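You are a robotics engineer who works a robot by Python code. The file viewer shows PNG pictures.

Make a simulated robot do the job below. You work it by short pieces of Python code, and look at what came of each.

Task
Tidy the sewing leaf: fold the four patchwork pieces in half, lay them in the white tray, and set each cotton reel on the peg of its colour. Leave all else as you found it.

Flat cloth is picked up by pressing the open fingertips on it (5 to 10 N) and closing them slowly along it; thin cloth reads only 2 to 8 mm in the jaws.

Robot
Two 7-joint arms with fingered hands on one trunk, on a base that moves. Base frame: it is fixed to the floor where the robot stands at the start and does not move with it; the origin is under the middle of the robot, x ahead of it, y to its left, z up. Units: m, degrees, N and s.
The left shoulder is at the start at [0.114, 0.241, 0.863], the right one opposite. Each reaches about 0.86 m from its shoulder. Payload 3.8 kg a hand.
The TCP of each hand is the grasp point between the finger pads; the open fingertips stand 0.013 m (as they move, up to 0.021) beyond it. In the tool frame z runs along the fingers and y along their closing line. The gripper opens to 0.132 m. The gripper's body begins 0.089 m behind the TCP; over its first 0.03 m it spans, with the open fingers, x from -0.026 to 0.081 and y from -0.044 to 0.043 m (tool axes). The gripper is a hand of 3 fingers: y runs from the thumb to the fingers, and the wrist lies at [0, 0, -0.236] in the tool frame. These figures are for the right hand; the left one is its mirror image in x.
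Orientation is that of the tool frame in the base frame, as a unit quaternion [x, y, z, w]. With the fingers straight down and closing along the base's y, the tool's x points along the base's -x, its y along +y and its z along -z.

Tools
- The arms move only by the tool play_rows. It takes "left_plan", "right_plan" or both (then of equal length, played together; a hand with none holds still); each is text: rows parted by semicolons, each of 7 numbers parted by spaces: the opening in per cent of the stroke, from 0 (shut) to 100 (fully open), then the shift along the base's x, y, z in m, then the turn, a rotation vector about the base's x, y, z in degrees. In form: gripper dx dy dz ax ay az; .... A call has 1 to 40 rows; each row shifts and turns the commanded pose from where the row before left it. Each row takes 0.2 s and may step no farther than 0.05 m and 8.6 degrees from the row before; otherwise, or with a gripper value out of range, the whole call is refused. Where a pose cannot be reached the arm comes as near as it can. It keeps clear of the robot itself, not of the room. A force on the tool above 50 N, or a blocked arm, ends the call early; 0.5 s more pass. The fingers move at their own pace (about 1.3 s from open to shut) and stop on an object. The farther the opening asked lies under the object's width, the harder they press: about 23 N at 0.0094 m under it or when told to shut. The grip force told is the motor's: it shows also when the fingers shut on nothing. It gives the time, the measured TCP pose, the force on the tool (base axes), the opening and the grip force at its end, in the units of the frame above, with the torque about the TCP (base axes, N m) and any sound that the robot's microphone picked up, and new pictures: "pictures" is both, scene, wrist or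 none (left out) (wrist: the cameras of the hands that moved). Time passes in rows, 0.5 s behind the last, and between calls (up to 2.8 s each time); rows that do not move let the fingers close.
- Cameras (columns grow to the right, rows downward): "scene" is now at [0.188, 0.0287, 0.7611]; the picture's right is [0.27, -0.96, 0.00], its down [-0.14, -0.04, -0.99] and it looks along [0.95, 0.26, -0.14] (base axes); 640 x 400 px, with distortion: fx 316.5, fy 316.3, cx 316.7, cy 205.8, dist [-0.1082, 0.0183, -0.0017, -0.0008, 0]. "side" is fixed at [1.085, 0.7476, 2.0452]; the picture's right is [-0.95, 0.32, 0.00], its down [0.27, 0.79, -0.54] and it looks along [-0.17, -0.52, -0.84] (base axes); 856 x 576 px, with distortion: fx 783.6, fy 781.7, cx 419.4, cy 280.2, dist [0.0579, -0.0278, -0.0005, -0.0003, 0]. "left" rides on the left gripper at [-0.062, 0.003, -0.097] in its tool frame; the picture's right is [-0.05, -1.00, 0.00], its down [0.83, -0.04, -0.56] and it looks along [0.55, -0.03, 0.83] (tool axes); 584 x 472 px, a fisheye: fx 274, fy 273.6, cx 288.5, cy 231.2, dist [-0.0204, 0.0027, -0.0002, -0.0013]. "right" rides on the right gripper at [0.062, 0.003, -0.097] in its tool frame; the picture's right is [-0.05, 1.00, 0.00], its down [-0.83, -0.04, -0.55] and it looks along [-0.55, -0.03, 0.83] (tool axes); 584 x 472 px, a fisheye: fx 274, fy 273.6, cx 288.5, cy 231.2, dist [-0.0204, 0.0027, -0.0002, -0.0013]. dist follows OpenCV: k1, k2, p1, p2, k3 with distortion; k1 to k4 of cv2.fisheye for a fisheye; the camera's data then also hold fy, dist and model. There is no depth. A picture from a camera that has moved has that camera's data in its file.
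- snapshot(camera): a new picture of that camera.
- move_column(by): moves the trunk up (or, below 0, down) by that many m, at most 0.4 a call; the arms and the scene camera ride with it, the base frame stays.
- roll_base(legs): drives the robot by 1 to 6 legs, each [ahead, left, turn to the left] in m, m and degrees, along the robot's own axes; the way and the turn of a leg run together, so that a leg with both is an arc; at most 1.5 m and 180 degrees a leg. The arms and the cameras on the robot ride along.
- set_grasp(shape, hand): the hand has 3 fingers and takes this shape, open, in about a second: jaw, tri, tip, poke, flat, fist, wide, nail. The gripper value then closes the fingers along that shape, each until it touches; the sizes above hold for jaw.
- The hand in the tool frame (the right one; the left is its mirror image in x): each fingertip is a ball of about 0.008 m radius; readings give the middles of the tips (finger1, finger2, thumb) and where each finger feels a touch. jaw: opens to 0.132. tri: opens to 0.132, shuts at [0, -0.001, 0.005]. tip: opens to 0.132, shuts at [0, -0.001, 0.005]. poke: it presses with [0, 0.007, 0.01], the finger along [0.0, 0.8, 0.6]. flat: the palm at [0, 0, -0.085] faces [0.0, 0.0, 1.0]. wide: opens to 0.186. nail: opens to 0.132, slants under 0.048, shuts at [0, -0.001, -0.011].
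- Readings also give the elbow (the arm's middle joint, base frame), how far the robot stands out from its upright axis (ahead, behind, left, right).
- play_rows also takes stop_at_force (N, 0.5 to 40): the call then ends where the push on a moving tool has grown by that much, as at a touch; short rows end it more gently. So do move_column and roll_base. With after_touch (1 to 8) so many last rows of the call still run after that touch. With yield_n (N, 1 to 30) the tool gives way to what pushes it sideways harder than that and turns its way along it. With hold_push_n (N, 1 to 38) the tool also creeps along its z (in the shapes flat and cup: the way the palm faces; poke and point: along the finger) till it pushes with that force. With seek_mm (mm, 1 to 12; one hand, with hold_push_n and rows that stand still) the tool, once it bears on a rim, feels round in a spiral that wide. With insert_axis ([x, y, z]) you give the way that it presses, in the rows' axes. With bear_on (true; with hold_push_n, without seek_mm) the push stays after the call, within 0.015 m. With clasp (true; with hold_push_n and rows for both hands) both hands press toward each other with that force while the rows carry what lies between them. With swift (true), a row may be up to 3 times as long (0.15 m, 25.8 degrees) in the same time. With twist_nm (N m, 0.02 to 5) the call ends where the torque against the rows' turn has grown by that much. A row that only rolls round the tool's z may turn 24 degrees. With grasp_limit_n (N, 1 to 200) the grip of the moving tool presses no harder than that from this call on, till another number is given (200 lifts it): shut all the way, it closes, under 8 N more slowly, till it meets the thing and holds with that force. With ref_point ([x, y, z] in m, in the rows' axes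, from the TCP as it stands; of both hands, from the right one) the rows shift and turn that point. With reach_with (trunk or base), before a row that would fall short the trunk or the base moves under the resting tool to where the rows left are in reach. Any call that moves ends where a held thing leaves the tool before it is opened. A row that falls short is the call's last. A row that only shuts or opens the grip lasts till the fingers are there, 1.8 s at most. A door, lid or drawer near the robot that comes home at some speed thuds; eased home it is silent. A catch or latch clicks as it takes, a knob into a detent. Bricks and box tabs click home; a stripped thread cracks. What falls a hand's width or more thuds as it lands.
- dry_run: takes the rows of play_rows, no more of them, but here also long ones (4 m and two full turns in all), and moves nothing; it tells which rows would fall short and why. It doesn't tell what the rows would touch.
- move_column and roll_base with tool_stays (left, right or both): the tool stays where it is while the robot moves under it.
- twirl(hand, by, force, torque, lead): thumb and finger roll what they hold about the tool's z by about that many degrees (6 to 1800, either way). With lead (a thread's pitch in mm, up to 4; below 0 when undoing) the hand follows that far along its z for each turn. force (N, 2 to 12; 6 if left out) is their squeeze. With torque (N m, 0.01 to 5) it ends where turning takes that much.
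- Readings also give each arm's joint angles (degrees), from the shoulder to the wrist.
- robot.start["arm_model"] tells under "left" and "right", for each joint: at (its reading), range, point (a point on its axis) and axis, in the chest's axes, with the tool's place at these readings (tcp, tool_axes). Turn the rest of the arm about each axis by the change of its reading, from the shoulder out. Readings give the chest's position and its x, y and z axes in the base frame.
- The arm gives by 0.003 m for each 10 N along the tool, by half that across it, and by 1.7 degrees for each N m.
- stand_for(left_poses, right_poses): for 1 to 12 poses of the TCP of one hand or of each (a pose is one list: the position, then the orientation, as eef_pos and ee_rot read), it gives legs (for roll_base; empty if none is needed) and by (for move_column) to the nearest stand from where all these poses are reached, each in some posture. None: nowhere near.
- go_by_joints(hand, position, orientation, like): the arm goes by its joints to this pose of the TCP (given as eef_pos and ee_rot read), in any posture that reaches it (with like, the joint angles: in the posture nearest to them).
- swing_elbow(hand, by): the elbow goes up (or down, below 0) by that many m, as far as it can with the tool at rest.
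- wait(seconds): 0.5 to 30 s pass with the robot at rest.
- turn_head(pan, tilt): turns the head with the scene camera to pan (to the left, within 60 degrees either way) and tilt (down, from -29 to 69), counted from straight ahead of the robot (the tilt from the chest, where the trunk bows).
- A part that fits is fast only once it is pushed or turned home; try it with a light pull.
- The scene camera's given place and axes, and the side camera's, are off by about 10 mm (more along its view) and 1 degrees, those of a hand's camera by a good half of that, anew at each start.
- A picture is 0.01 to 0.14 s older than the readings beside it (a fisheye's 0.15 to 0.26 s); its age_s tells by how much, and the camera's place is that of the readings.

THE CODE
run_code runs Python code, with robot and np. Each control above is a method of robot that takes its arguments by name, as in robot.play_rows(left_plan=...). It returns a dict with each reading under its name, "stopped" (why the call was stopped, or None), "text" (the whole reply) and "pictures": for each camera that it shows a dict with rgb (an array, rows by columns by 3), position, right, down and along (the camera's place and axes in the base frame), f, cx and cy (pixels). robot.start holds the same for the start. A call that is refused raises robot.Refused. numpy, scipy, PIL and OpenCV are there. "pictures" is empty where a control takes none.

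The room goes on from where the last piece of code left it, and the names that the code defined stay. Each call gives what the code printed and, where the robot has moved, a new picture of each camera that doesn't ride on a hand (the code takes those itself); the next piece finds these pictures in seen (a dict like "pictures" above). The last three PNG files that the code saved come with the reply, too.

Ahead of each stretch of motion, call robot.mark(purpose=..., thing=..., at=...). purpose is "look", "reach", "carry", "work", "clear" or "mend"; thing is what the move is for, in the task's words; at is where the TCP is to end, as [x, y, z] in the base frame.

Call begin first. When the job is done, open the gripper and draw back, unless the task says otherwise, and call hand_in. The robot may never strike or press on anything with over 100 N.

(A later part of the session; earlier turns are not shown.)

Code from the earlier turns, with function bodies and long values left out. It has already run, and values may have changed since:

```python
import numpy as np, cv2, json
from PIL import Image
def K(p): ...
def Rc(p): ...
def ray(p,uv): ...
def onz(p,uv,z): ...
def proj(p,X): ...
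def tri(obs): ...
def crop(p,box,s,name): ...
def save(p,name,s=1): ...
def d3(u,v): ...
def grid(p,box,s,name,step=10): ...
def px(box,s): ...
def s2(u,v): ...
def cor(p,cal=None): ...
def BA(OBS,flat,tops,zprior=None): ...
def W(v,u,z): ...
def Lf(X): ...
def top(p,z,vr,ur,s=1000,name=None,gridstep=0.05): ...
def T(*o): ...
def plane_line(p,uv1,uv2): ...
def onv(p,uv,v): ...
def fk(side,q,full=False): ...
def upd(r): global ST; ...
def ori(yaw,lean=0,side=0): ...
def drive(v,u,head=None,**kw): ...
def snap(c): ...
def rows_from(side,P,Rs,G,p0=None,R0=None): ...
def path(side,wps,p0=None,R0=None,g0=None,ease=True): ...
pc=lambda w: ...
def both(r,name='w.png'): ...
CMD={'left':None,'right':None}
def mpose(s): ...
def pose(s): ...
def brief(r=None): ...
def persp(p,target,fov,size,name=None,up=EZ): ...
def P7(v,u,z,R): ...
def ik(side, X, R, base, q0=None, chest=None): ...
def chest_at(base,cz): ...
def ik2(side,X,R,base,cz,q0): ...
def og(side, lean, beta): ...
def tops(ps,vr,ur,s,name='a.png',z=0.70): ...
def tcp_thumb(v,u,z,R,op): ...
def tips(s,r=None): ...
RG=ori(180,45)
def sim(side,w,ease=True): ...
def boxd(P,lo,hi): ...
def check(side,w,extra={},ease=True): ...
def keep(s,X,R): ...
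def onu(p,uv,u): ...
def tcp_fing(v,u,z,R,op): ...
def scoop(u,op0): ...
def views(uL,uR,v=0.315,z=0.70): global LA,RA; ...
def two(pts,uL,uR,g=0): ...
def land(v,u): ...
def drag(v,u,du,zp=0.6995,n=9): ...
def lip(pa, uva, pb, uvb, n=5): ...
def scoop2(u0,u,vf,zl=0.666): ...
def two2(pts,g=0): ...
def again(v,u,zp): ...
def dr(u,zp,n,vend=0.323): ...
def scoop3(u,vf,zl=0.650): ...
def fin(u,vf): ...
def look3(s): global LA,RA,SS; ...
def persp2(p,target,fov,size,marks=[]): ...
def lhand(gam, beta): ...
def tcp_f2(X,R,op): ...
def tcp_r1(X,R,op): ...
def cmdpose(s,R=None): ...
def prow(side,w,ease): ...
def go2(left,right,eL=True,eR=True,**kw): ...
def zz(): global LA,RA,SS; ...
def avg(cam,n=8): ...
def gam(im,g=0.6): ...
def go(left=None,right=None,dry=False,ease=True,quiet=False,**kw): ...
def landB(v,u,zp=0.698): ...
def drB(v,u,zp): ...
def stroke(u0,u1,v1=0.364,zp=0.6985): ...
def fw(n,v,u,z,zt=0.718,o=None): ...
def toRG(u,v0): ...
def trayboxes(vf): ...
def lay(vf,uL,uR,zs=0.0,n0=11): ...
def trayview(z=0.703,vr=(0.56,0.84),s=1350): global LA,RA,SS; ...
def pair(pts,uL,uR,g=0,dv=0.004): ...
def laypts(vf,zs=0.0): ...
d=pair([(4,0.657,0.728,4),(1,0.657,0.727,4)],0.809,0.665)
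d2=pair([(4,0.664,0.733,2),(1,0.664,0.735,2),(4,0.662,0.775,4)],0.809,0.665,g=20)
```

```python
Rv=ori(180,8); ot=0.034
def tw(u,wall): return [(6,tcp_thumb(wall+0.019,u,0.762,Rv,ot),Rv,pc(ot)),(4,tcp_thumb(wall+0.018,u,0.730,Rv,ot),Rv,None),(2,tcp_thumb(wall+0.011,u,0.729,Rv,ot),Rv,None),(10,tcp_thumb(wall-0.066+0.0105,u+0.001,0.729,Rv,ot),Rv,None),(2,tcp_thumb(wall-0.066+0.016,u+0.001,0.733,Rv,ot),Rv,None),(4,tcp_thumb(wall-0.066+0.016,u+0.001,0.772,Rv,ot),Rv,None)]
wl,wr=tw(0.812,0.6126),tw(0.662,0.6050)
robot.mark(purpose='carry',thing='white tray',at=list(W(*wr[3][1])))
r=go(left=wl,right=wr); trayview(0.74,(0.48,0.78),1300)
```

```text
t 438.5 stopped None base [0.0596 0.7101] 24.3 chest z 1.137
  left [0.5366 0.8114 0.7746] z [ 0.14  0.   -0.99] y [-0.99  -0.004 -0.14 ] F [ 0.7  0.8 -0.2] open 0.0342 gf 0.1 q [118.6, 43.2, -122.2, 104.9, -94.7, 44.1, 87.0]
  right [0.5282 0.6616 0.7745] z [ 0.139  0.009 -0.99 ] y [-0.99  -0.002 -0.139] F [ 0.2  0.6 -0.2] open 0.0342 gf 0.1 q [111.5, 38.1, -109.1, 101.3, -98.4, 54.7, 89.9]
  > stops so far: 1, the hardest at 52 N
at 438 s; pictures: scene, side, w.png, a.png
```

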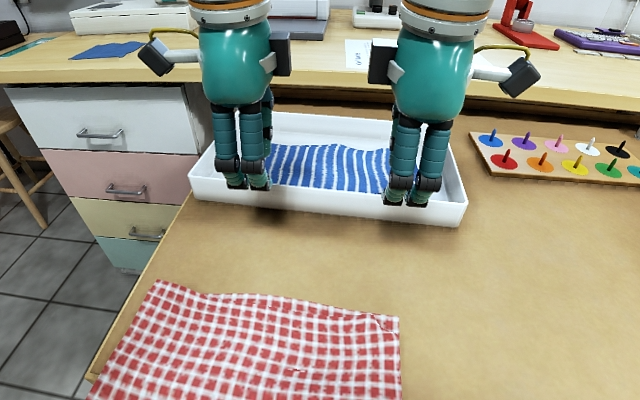

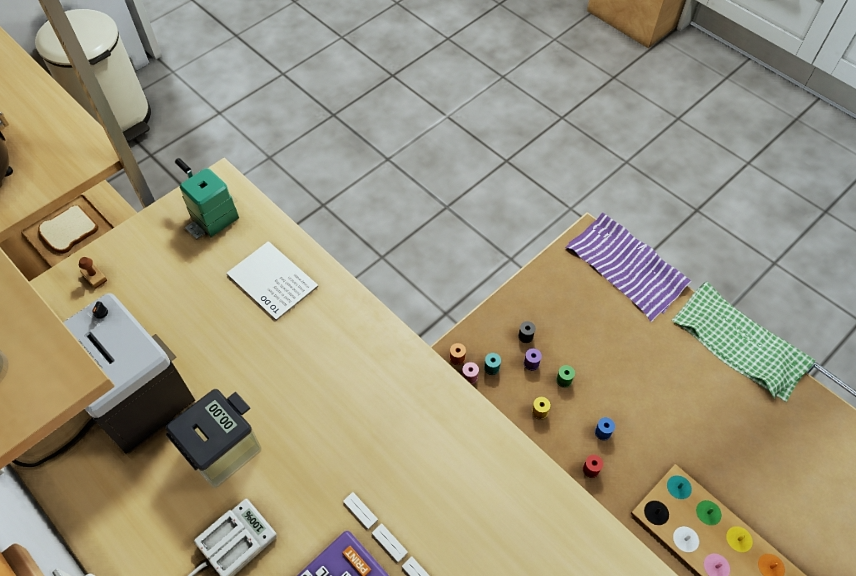

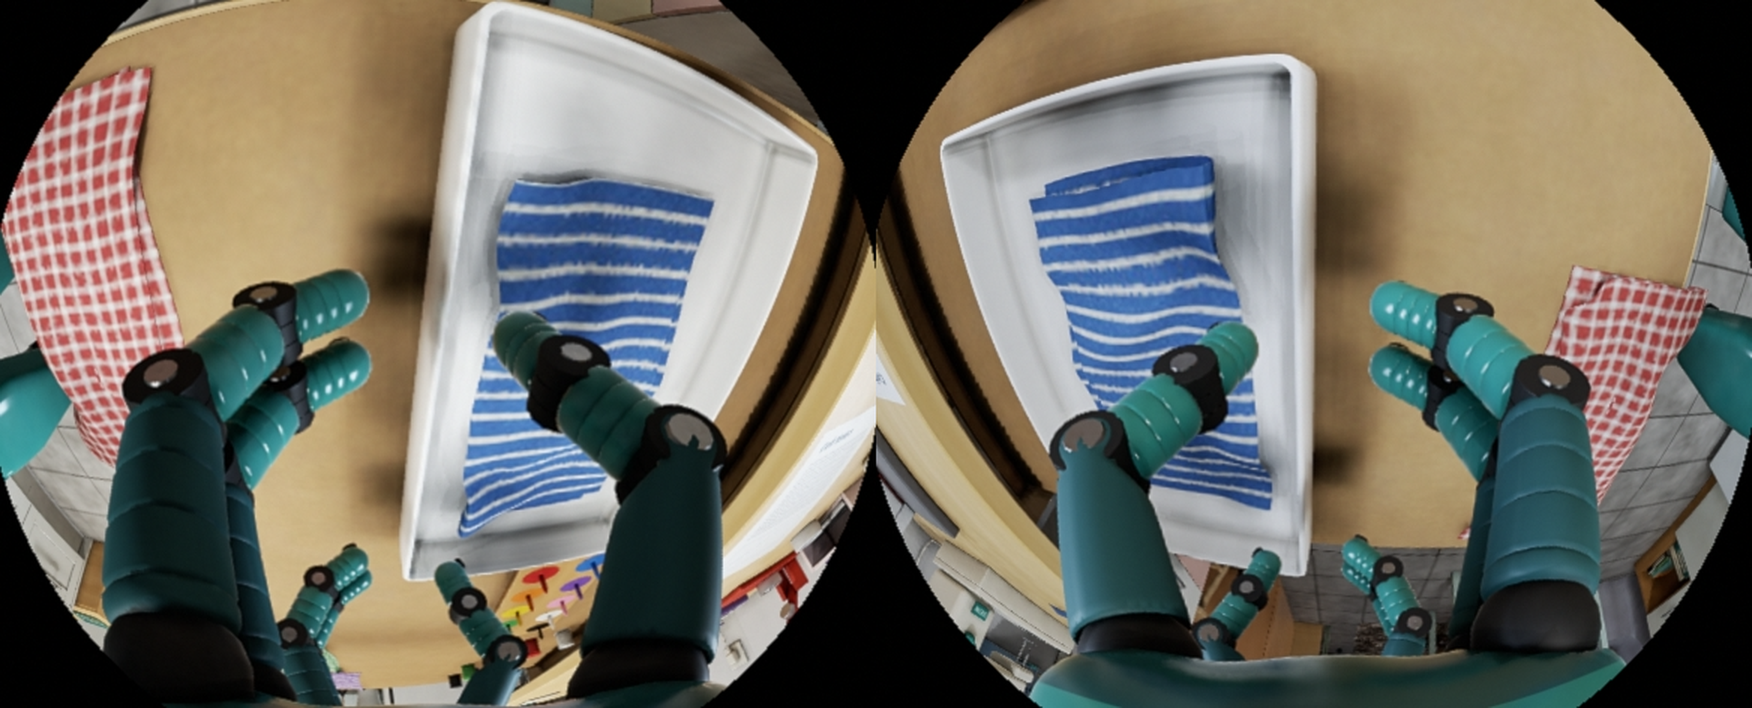

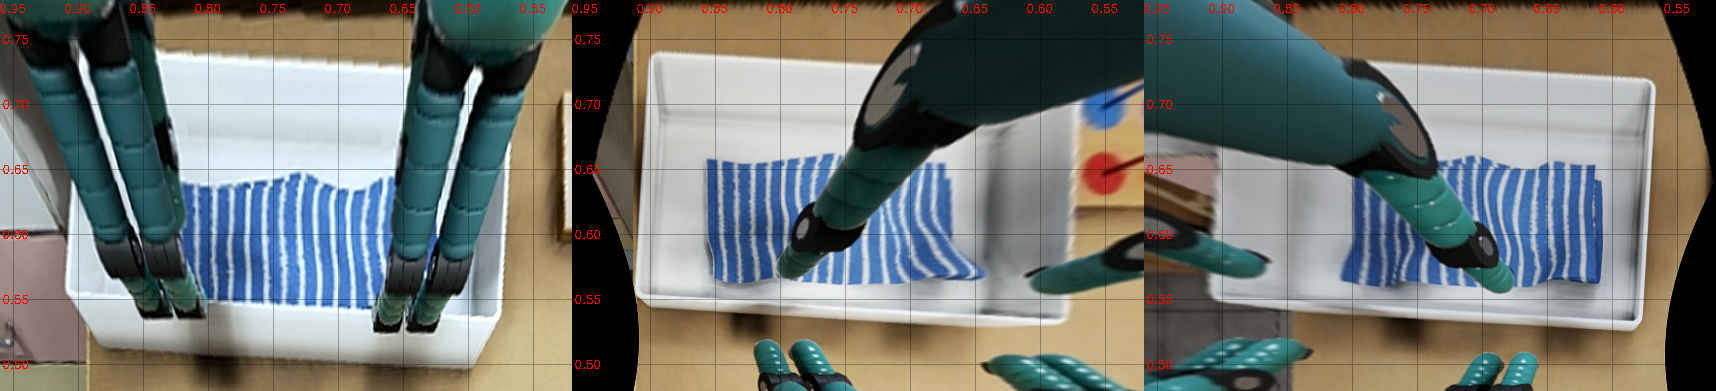

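```python
robot.mark(purpose='reach',thing='red patchwork piece',at=list(W(0.305,0.70,0.703)))
r=drive(-0.140,0.777); CMD.update(left=None,right=None)
SS=snap('scene'); LA,RA=snap('left'),snap('right')
tops([SS,LA,RA],(0.25,0.47),(0.62,0.96),1700,'b.png',z=0.70); brief()
```

```text
t 440.4 stopped None base [-0.1406  0.7719] 24.5 chest z 1.1356
  left [0.34   0.8791 0.7751] z [ 0.139 -0.002 -0.99 ] y [-0.99  -0.009 -0.139] F [-0.6 -0.2 -1. ] open 0.0342 gf 0.0 q [118.6, 43.1, -122.1, 104.7, -94.6, 44.1, 86.9]
  right [0.3312 0.7314 0.7756] z [ 0.143  0.01  -0.99 ] y [-0.99  -0.006 -0.143] F [-1.   0.1 -0.2] open 0.0342 gf 0.1 q [111.5, 38.0, -109.1, 101.1, -98.3, 54.8, 89.8]
  > stops so far: 1, the hardest at 52 N
at 440 s; pictures: scene, side, b.png
```

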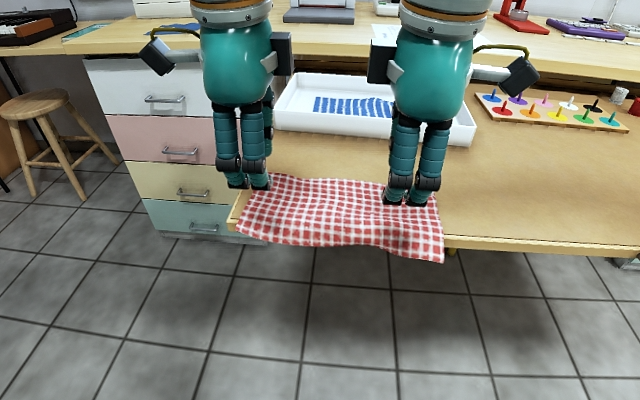

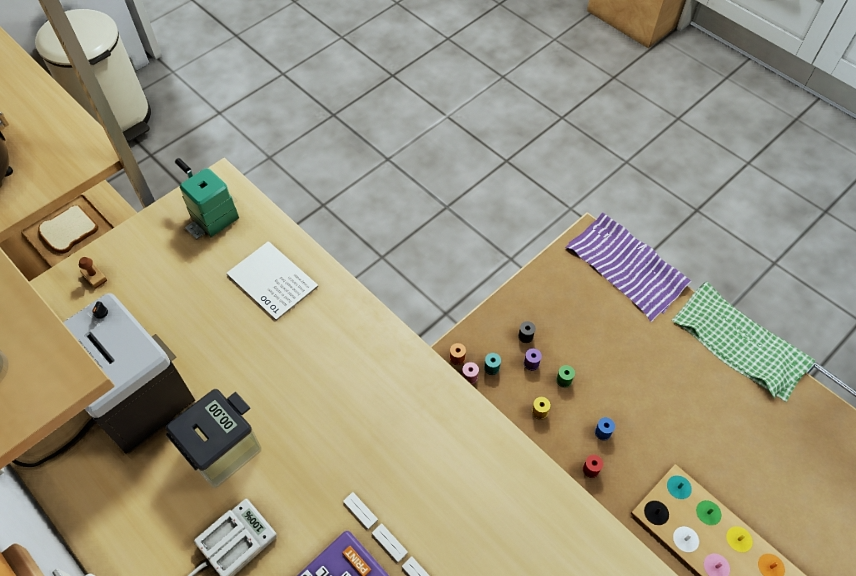

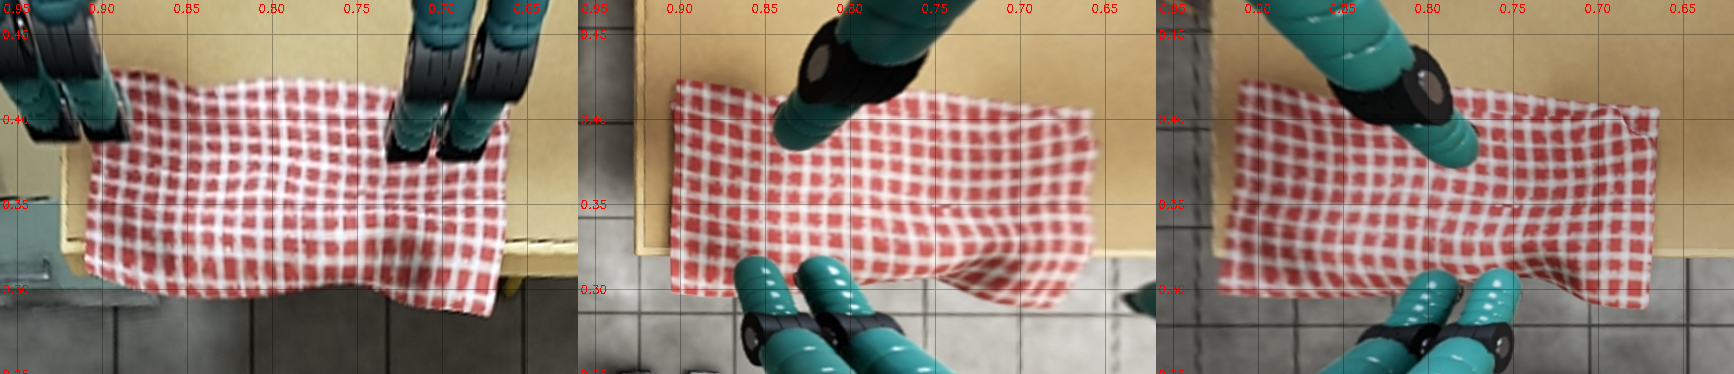

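```python
uL,uR=0.865,0.700
def pre(u,zf=0.655,o=0.085): return [(9,tcp_fing(0.262,u,0.725,RG,0.07),RG,pc(0.07)),(6,tcp_fing(0.262,u,zf,RG,o),RG,pc(o))]
wl,wr=pre(uL,0.66),pre(uR,0.65,0.09)
cl={'cloth':((0.286,0.66,0.675),(0.43,0.91,0.712))}
check('left',wl,cl); check('right',wr,cl)
r=go(left=wl,right=wr)
SS=snap('scene'); LA,RA=snap('left'),snap('right')
Image.fromarray(np.hstack([LA['rgb'],RA['rgb']])).resize((1752,708),Image.LANCZOS).save('w.png'); views(uL,uR,0.30,0.695)
```

```text
left rows 15 max step 0.014 6.1 {('fing', 'cloth'): (0.016, 12), ('thumb', 'cloth'): (0.0125, 14)}
right rows 15 max step 0.016 6.1 {('fing', 'cloth'): (0.0164, 11), ('thumb', 'leaf'): (0.0185, 14), ('thumb', 'cloth'): (0.006, 14)}
t 444.0 stopped None base [-0.1411  0.772 ] 24.5 chest z 1.1359
  left [0.2943 0.8656 0.6989] z [ 0.704  0.004 -0.71 ] y [-0.71  -0.004 -0.704] F [0.1 0.7 0.6] open 0.0846 gf 0.1 q [99.7, 27.2, -129.3, 117.4, -164.0, 81.3, 146.8]
  right [0.2955 0.699  0.6894] z [ 0.706  0.    -0.708] y [-0.708 -0.003 -0.706] F [-0.4  0.5 -0.6] open 0.0892 gf 0.0 q [96.3, 26.5, -125.2, 114.2, -164.0, 81.9, 142.3]
  > stops so far: 1, the hardest at 52 N
at 444 s; pictures: scene, side, w.png, a.png
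```

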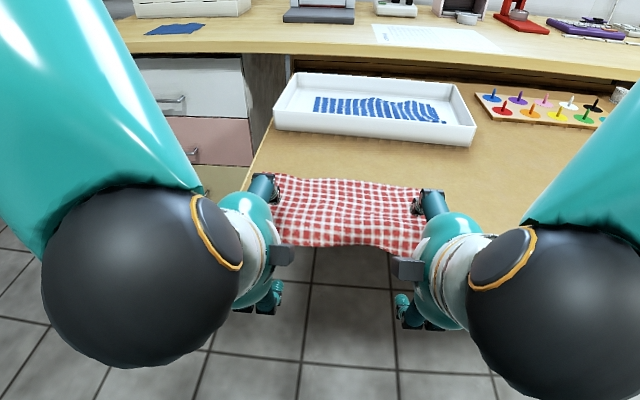

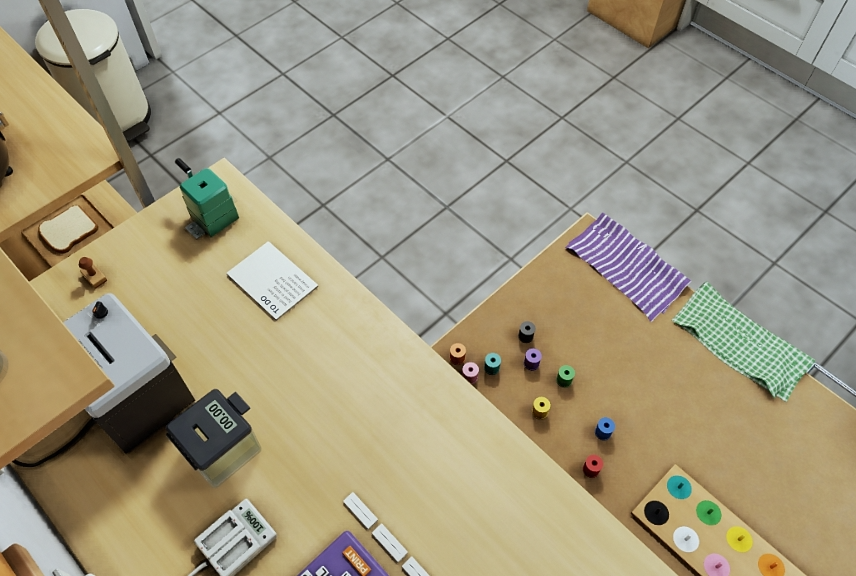

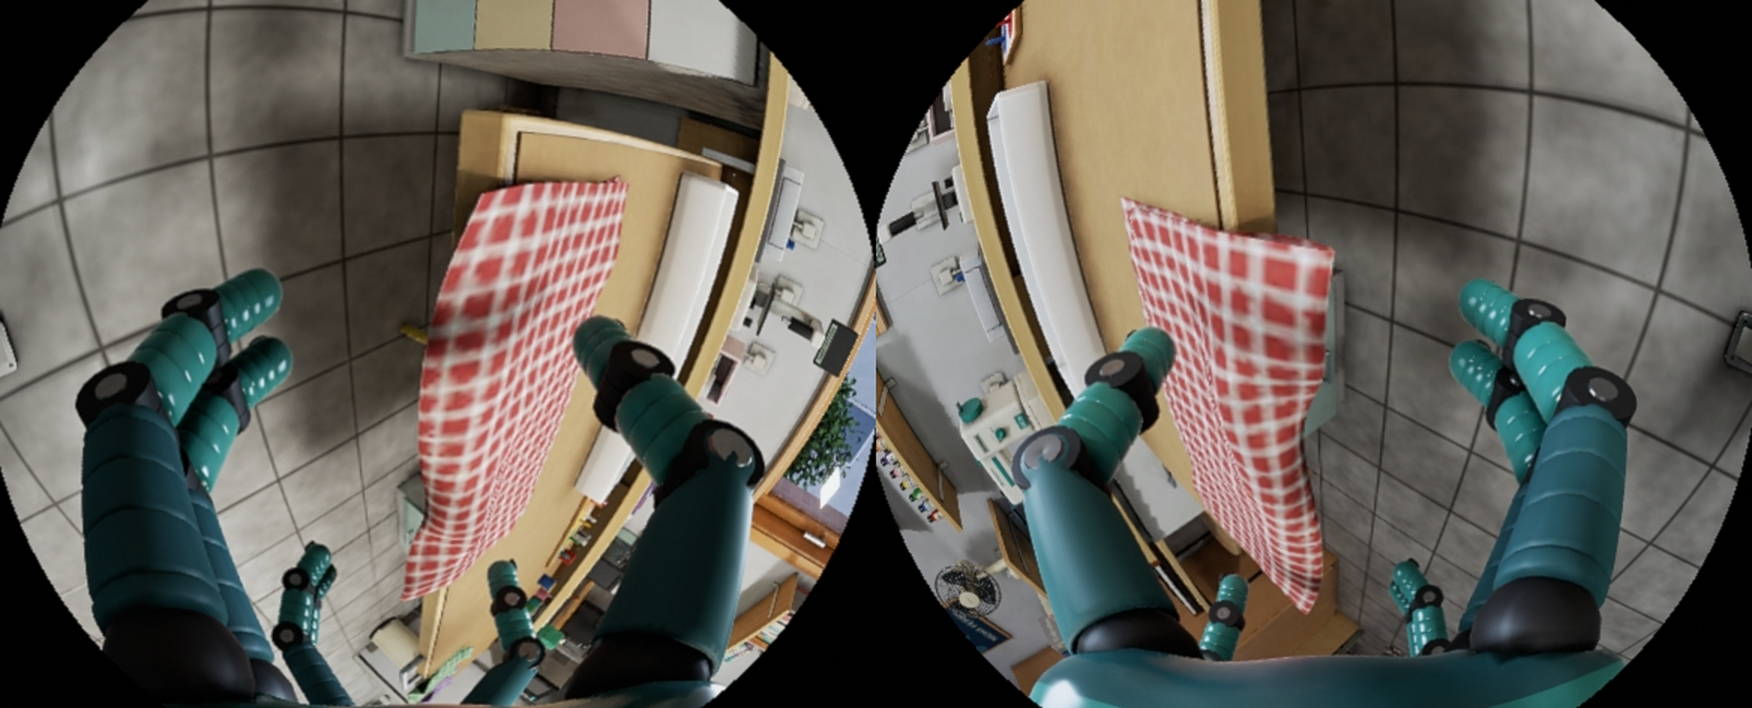

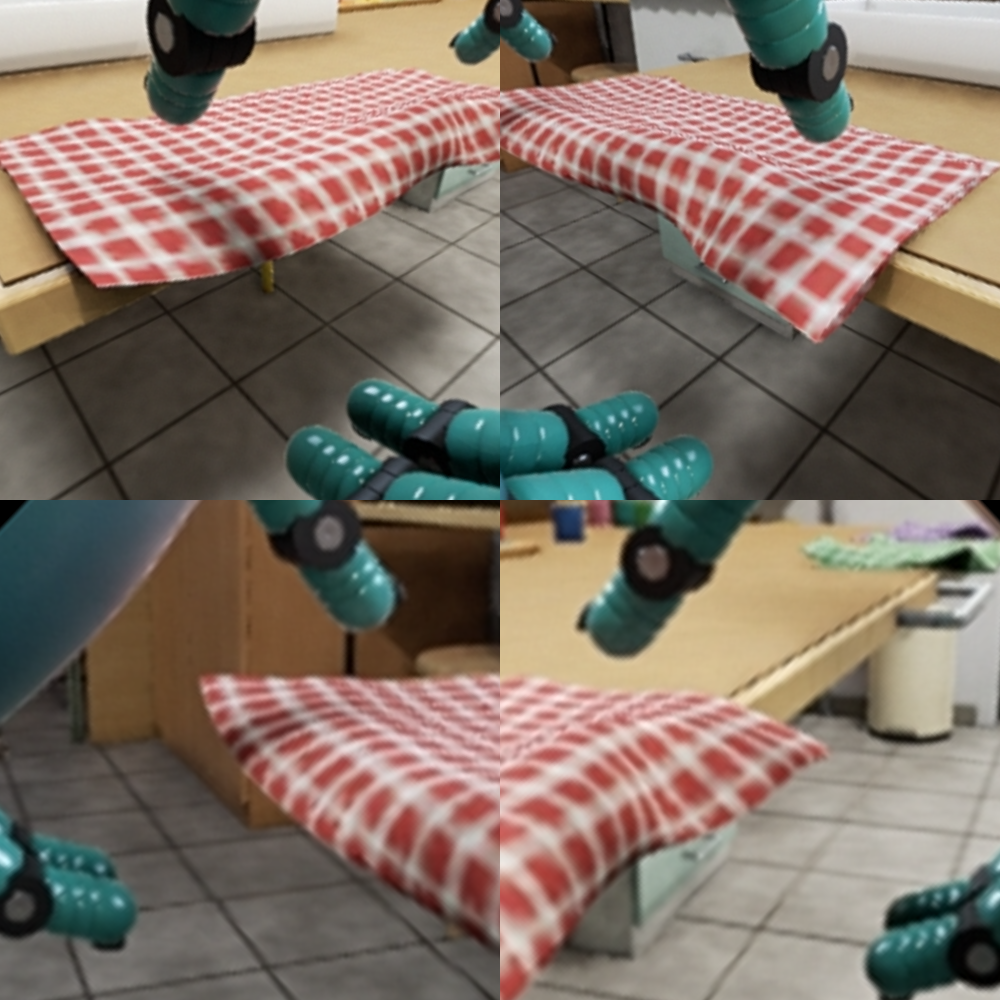

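```python
def shut(u,v,du): return [(3,tcp_fing(v+0.001,u,0.690,RG,0.005),RG,pc(0.005)),(2,tcp_fing(v-0.002,u+du,0.692,RG,0.0),RG,0),(3,None,None,0)]
wl=[fw(5,0.305,uL,0.663,0.726),fw(4,0.305,uL,0.685,0.717)]+shut(uL,0.301,-0.002)
wr=[fw(5,0.308,uR,0.653,0.724),fw(2,0.306,uR,0.668,0.720),fw(2,0.303,uR,0.684,0.716)]+shut(uR,0.299,0.002)
check('left',wl); check('right',wr)
r=go(left=wl,right=wr); print(tips('left'),tips('right'))
views(uL,uR,0.302,0.70)
```

```text
left rows 17 max step 0.011 0.0 {('fing', 'leaf'): (0.0068, 7), ('thumb', 'leaf'): (-0.0007, 11)}
right rows 17 max step 0.013 0.0 {('fing', 'leaf'): (0.0091, 7), ('thumb', 'leaf'): (0.0004, 11)}
t 447.8 stopped None base [-0.1411  0.772 ] 24.5 chest z 1.1352
  left [0.3007 0.8641 0.7007] z [ 0.704  0.004 -0.71 ] y [-0.71  -0.004 -0.704] F [ 0.  -0.1  0. ] open 0.0 gf 22.8 q [100.7, 27.6, -128.8, 116.9, -163.2, 80.2, 146.1]
  right [0.3006 0.701  0.6988] z [ 0.707  0.002 -0.707] y [-0.707 -0.004 -0.707] F [-0.3 -0.3  1.2] open 0.0 gf 22.7 q [97.7, 27.4, -124.5, 115.5, -163.0, 82.0, 141.7]
  > stops so far: 1, the hardest at 52 N
[[0.3025 0.8767 0.6927]
 [0.3025 0.8517 0.6924]
 [0.31   0.8646 0.7017]] [[0.3017 0.6892 0.6908]
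 [0.2994 0.7132 0.6881]
 [0.3112 0.7007 0.7008]]
at 448 s; pictures: scene, side, a.png
```

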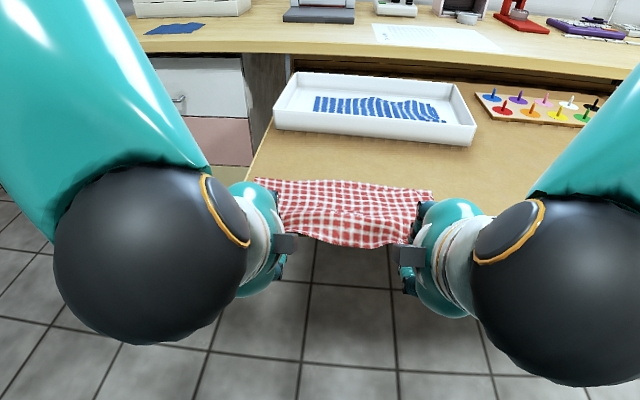

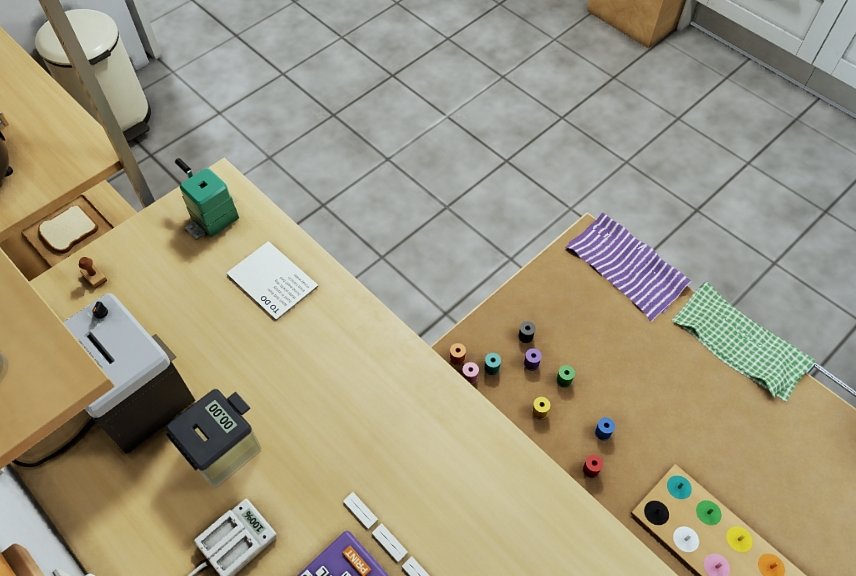

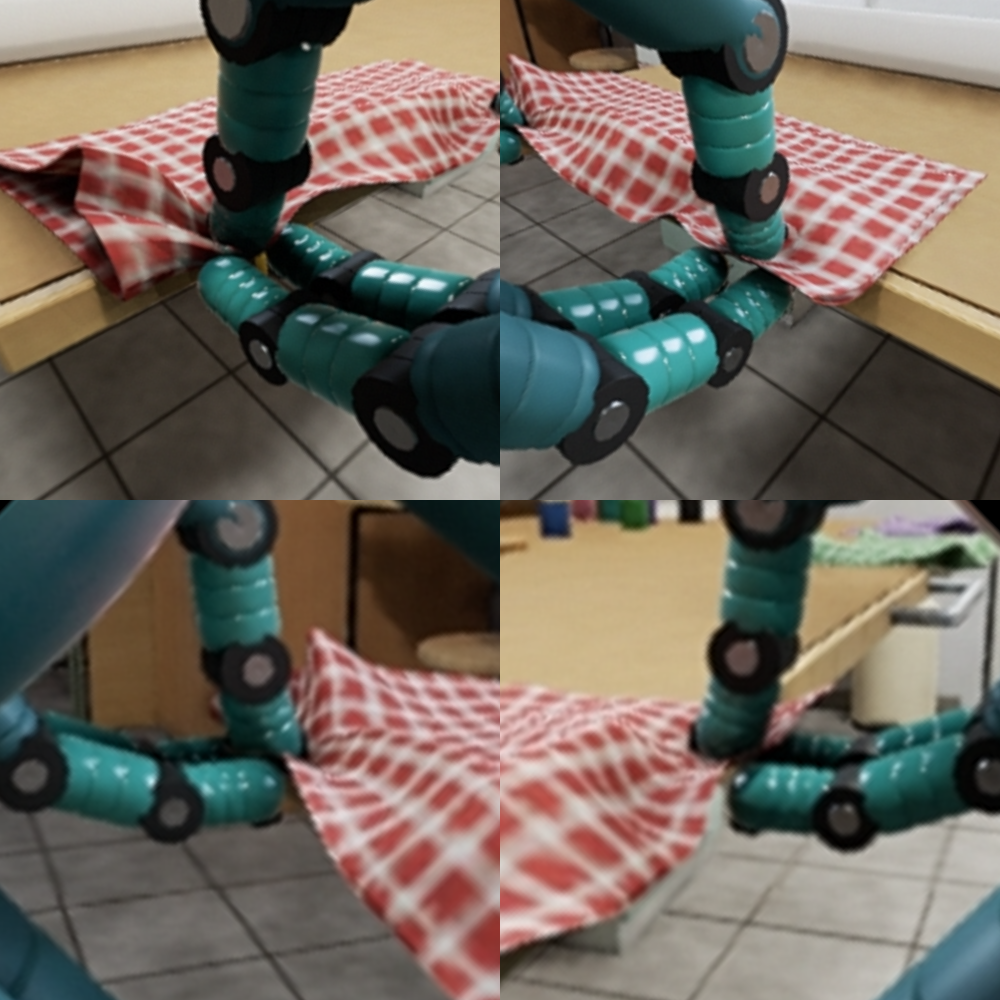

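```python
robot.mark(purpose='carry',thing='red patchwork piece',at=list(W(0.38,0.703,0.882)))
r=go(**two2([(5,0.297,0.861,0.704,0.728,44)]),ease=False,stop_at_force=8); 
views(uL,uR,0.305,0.72)
```

```text
t 449.5 stopped None base [-0.1411  0.772 ] 24.5 chest z 1.1368
  left [0.2952 0.8623 0.7285] z [ 0.699  0.    -0.715] y [-0.715 -0.005 -0.699] F [ 0.1  0.8 -0.3] open 0.0 gf 23.0 q [104.3, 29.0, -127.7, 121.8, -160.5, 81.5, 146.0]
  right [0.2968 0.7024 0.7281] z [ 0.693 -0.001 -0.721] y [-0.721 -0.005 -0.693] F [-0.5  0.7 -0.1] open 0.0 gf 23.2 q [101.5, 29.2, -123.0, 120.1, -159.4, 82.5, 140.9]
  > stops so far: 1, the hardest at 52 N
at 450 s; pictures: scene, side, a.png
```

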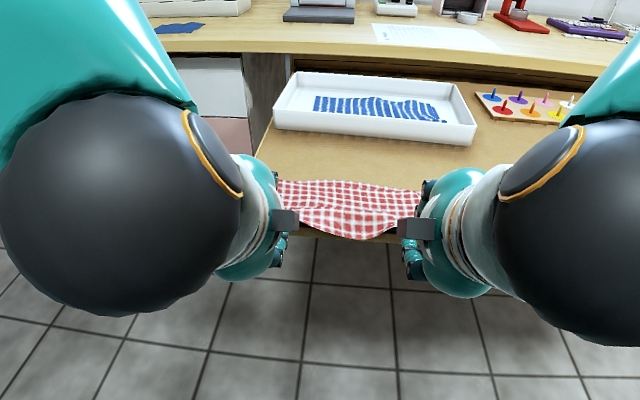

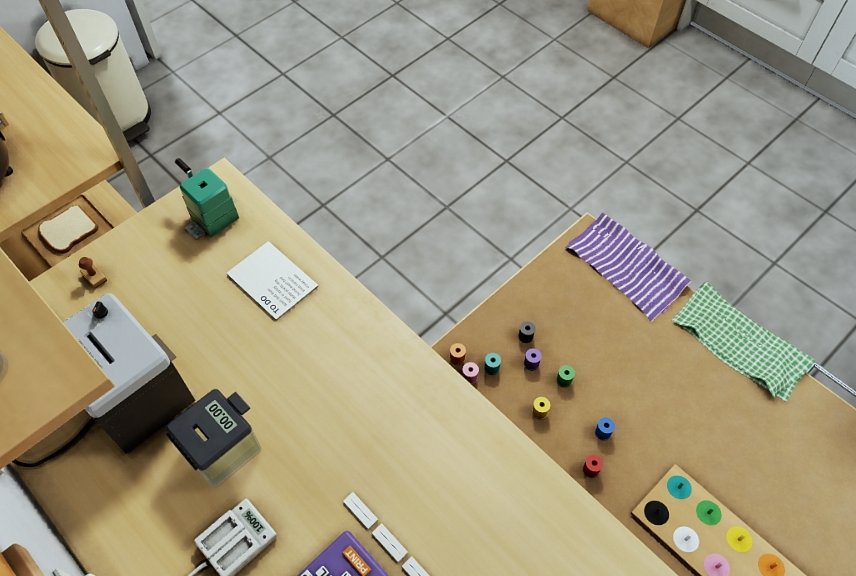

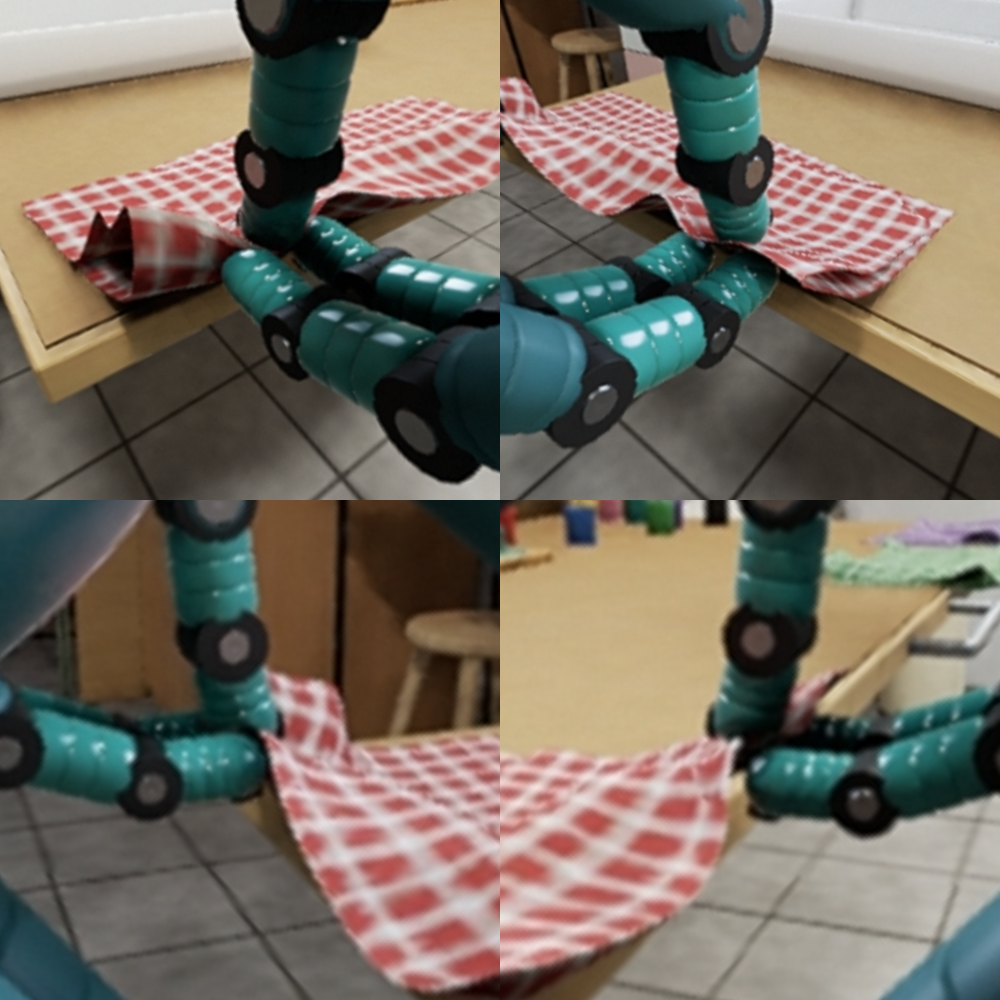

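```python
r=go(**two2([(7,0.338,0.864,0.701,0.80,34),(7,0.40,0.865,0.700,0.882,25)]))
SS=snap('scene'); LA,RA=snap('left'),snap('right')
Image.fromarray(np.hstack([LA['rgb'],RA['rgb']])).resize((1752,708),Image.LANCZOS).save('w.png')
Image.fromarray(persp(SS,W(0.41,0.783,0.81),42,800)).save('a.png')
```

```text
t 456.3 stopped None base [-0.1411  0.772 ] 24.5 chest z 1.1361
  left [0.3992 0.8644 0.881 ] z [ 0.422  0.004 -0.907] y [-0.907  0.002 -0.422] F [-0.7  0.4 -0.1] open 0.0 gf 23.0 q [132.0, 45.4, -123.1, 109.7, -104.6, 46.7, 97.9]
  right [0.4    0.699  0.8791] z [ 0.42   0.001 -0.908] y [-0.908 -0.001 -0.42 ] F [-0.8  0.1  0.4] open 0.0 gf 23.3 q [125.5, 46.1, -114.2, 108.4, -106.7, 53.7, 96.3]
  > stops so far: 1, the hardest at 52 N
at 456 s; pictures: scene, side, w.png, a.png
```

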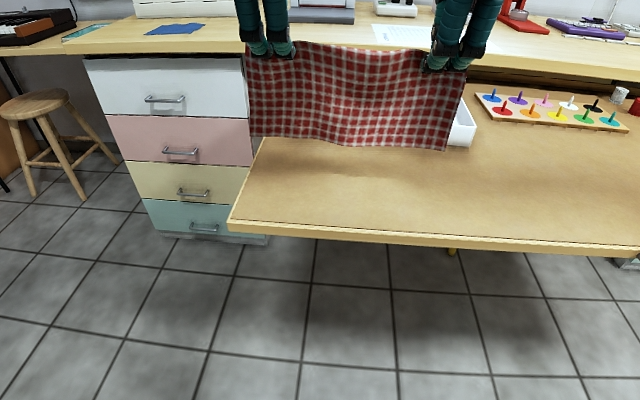

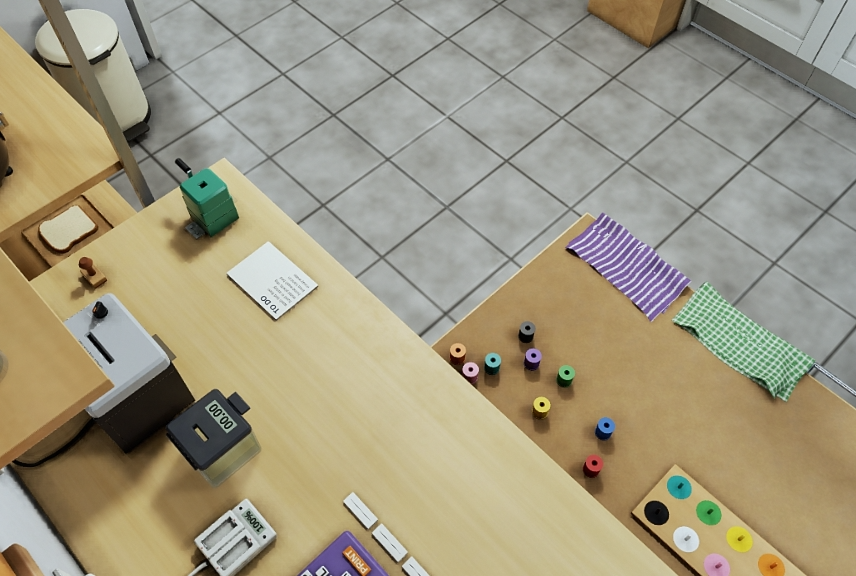

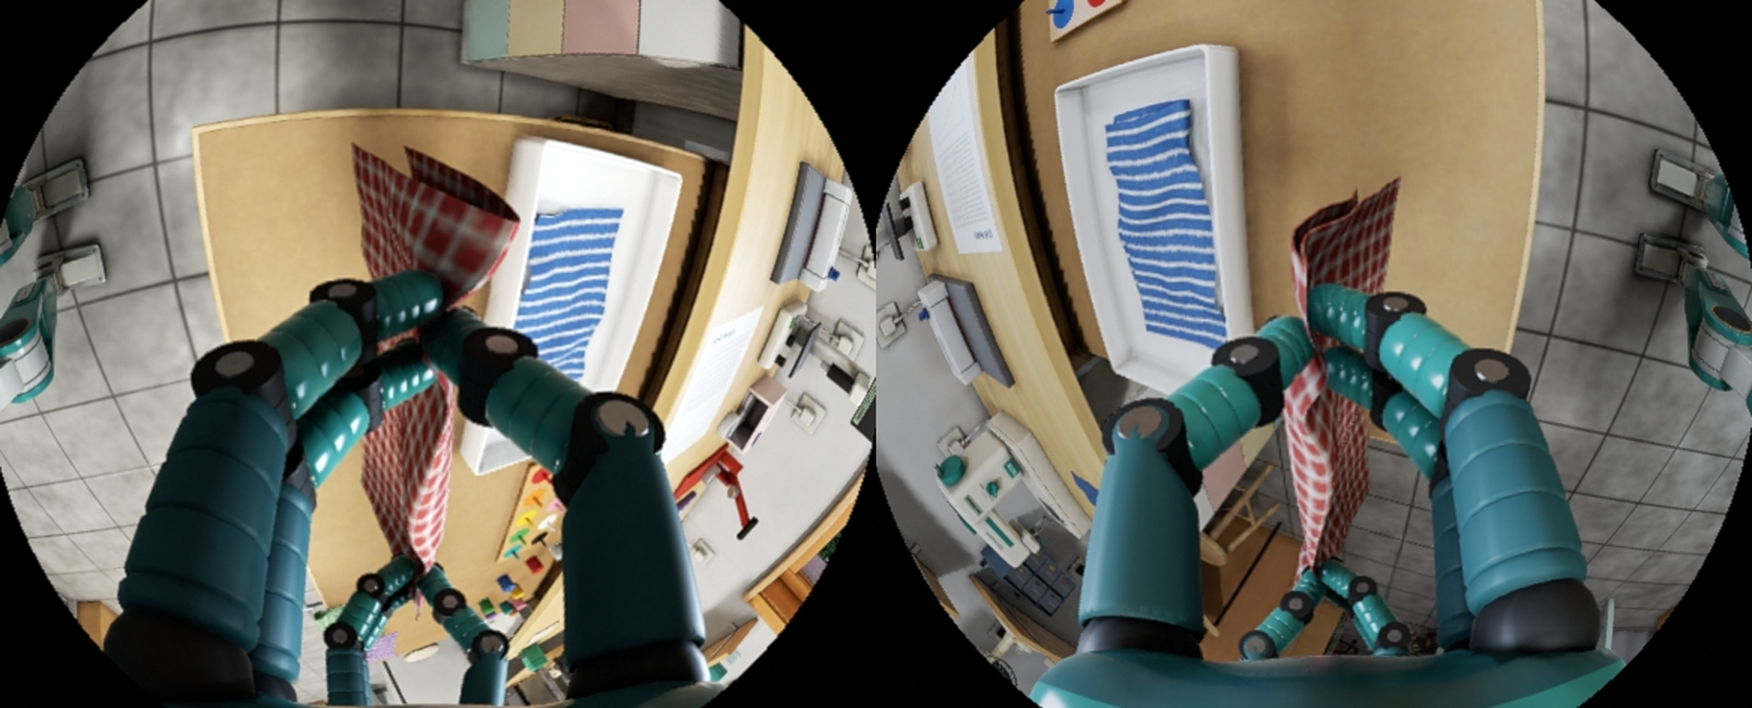

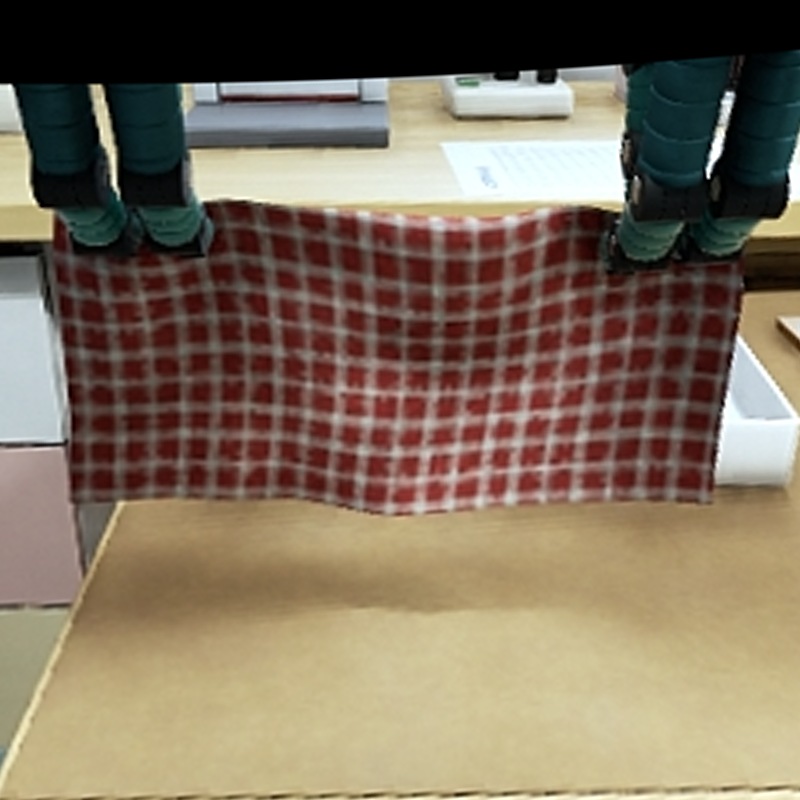

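```python
robot.mark(purpose='carry',thing='red patchwork piece',at=list(W(0.589,0.653,0.732)))
r=drive(-0.012,0.725); CMD.update(left=None,right=None); brief()
VF=0.544
def layall(uL,uR,zs): return pair([(7,VF+0.085,0.878+zs,32),(6,VF+0.159,0.850+zs,39)]+laypts(VF,zs)[:-1]+[(4,VF+0.051,0.728+zs,4),(1,VF+0.051,0.727+zs,4)],uL,uR)
uL,uR=0.8175,0.6535
d=layall(uL,uR,0.004)
for s in d: check(s,d[s],trayboxes(VF))
r=go(**d,dry=True)
if 'every row' in r['text']:
    r=go(**d); trayview(0.707,(0.50,0.78))
```

```text
t 458.4 stopped None base [-0.0073  0.7264] 24.6 chest z 1.136
  left [0.5269 0.8179 0.8821] z [ 0.421  0.006 -0.907] y [-0.907  0.001 -0.421] F [-0.3  0.3 -0.5] open 0.0 gf 23.7 q [132.0, 45.3, -123.1, 109.8, -104.8, 46.8, 98.1]
  right [0.5298 0.6511 0.88  ] z [ 0.422  0.001 -0.906] y [-0.906 -0.006 -0.422] F [-0.4  0.1  0.2] open 0.0 gf 23.2 q [125.5, 46.1, -114.2, 108.4, -106.7, 53.7, 96.3]
  > stops so far: 1, the hardest at 52 N
left rows 32 max step 0.02 3.6 {('fing', 'leaf'): (0.0179, 31), ('fing', 'front'): (0.011, 30)}
right rows 32 max step 0.018 3.6 {('fing', 'leaf'): (0.0179, 31), ('fing', 'front'): (0.003, 30)}
DRY every row is in reach
t 465.4 stopped None base [-0.007   0.7263] 24.6 chest z 1.138
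  left [0.6023 0.8163 0.7309] z [ 0.071 -0.004 -0.997] y [-0.997 -0.002 -0.071] F [-0.7 -2.  -0.7] open 0.0 gf 23.1 q [102.9, 28.1, -110.0, 55.2, -72.5, 55.2, 45.3]
  right [0.5908 0.653  0.7296] z [ 0.072 -0.001 -0.997] y [-0.997 -0.002 -0.072] F [-0.   1.3  0. ] open 0.0 gf 23.1 q [101.4, 27.7, -105.0, 57.0, -78.6, 57.9, 49.5]
  > stops so far: 1, the hardest at 52 N
at 465 s; pictures: scene, side, w.png, a.png
```

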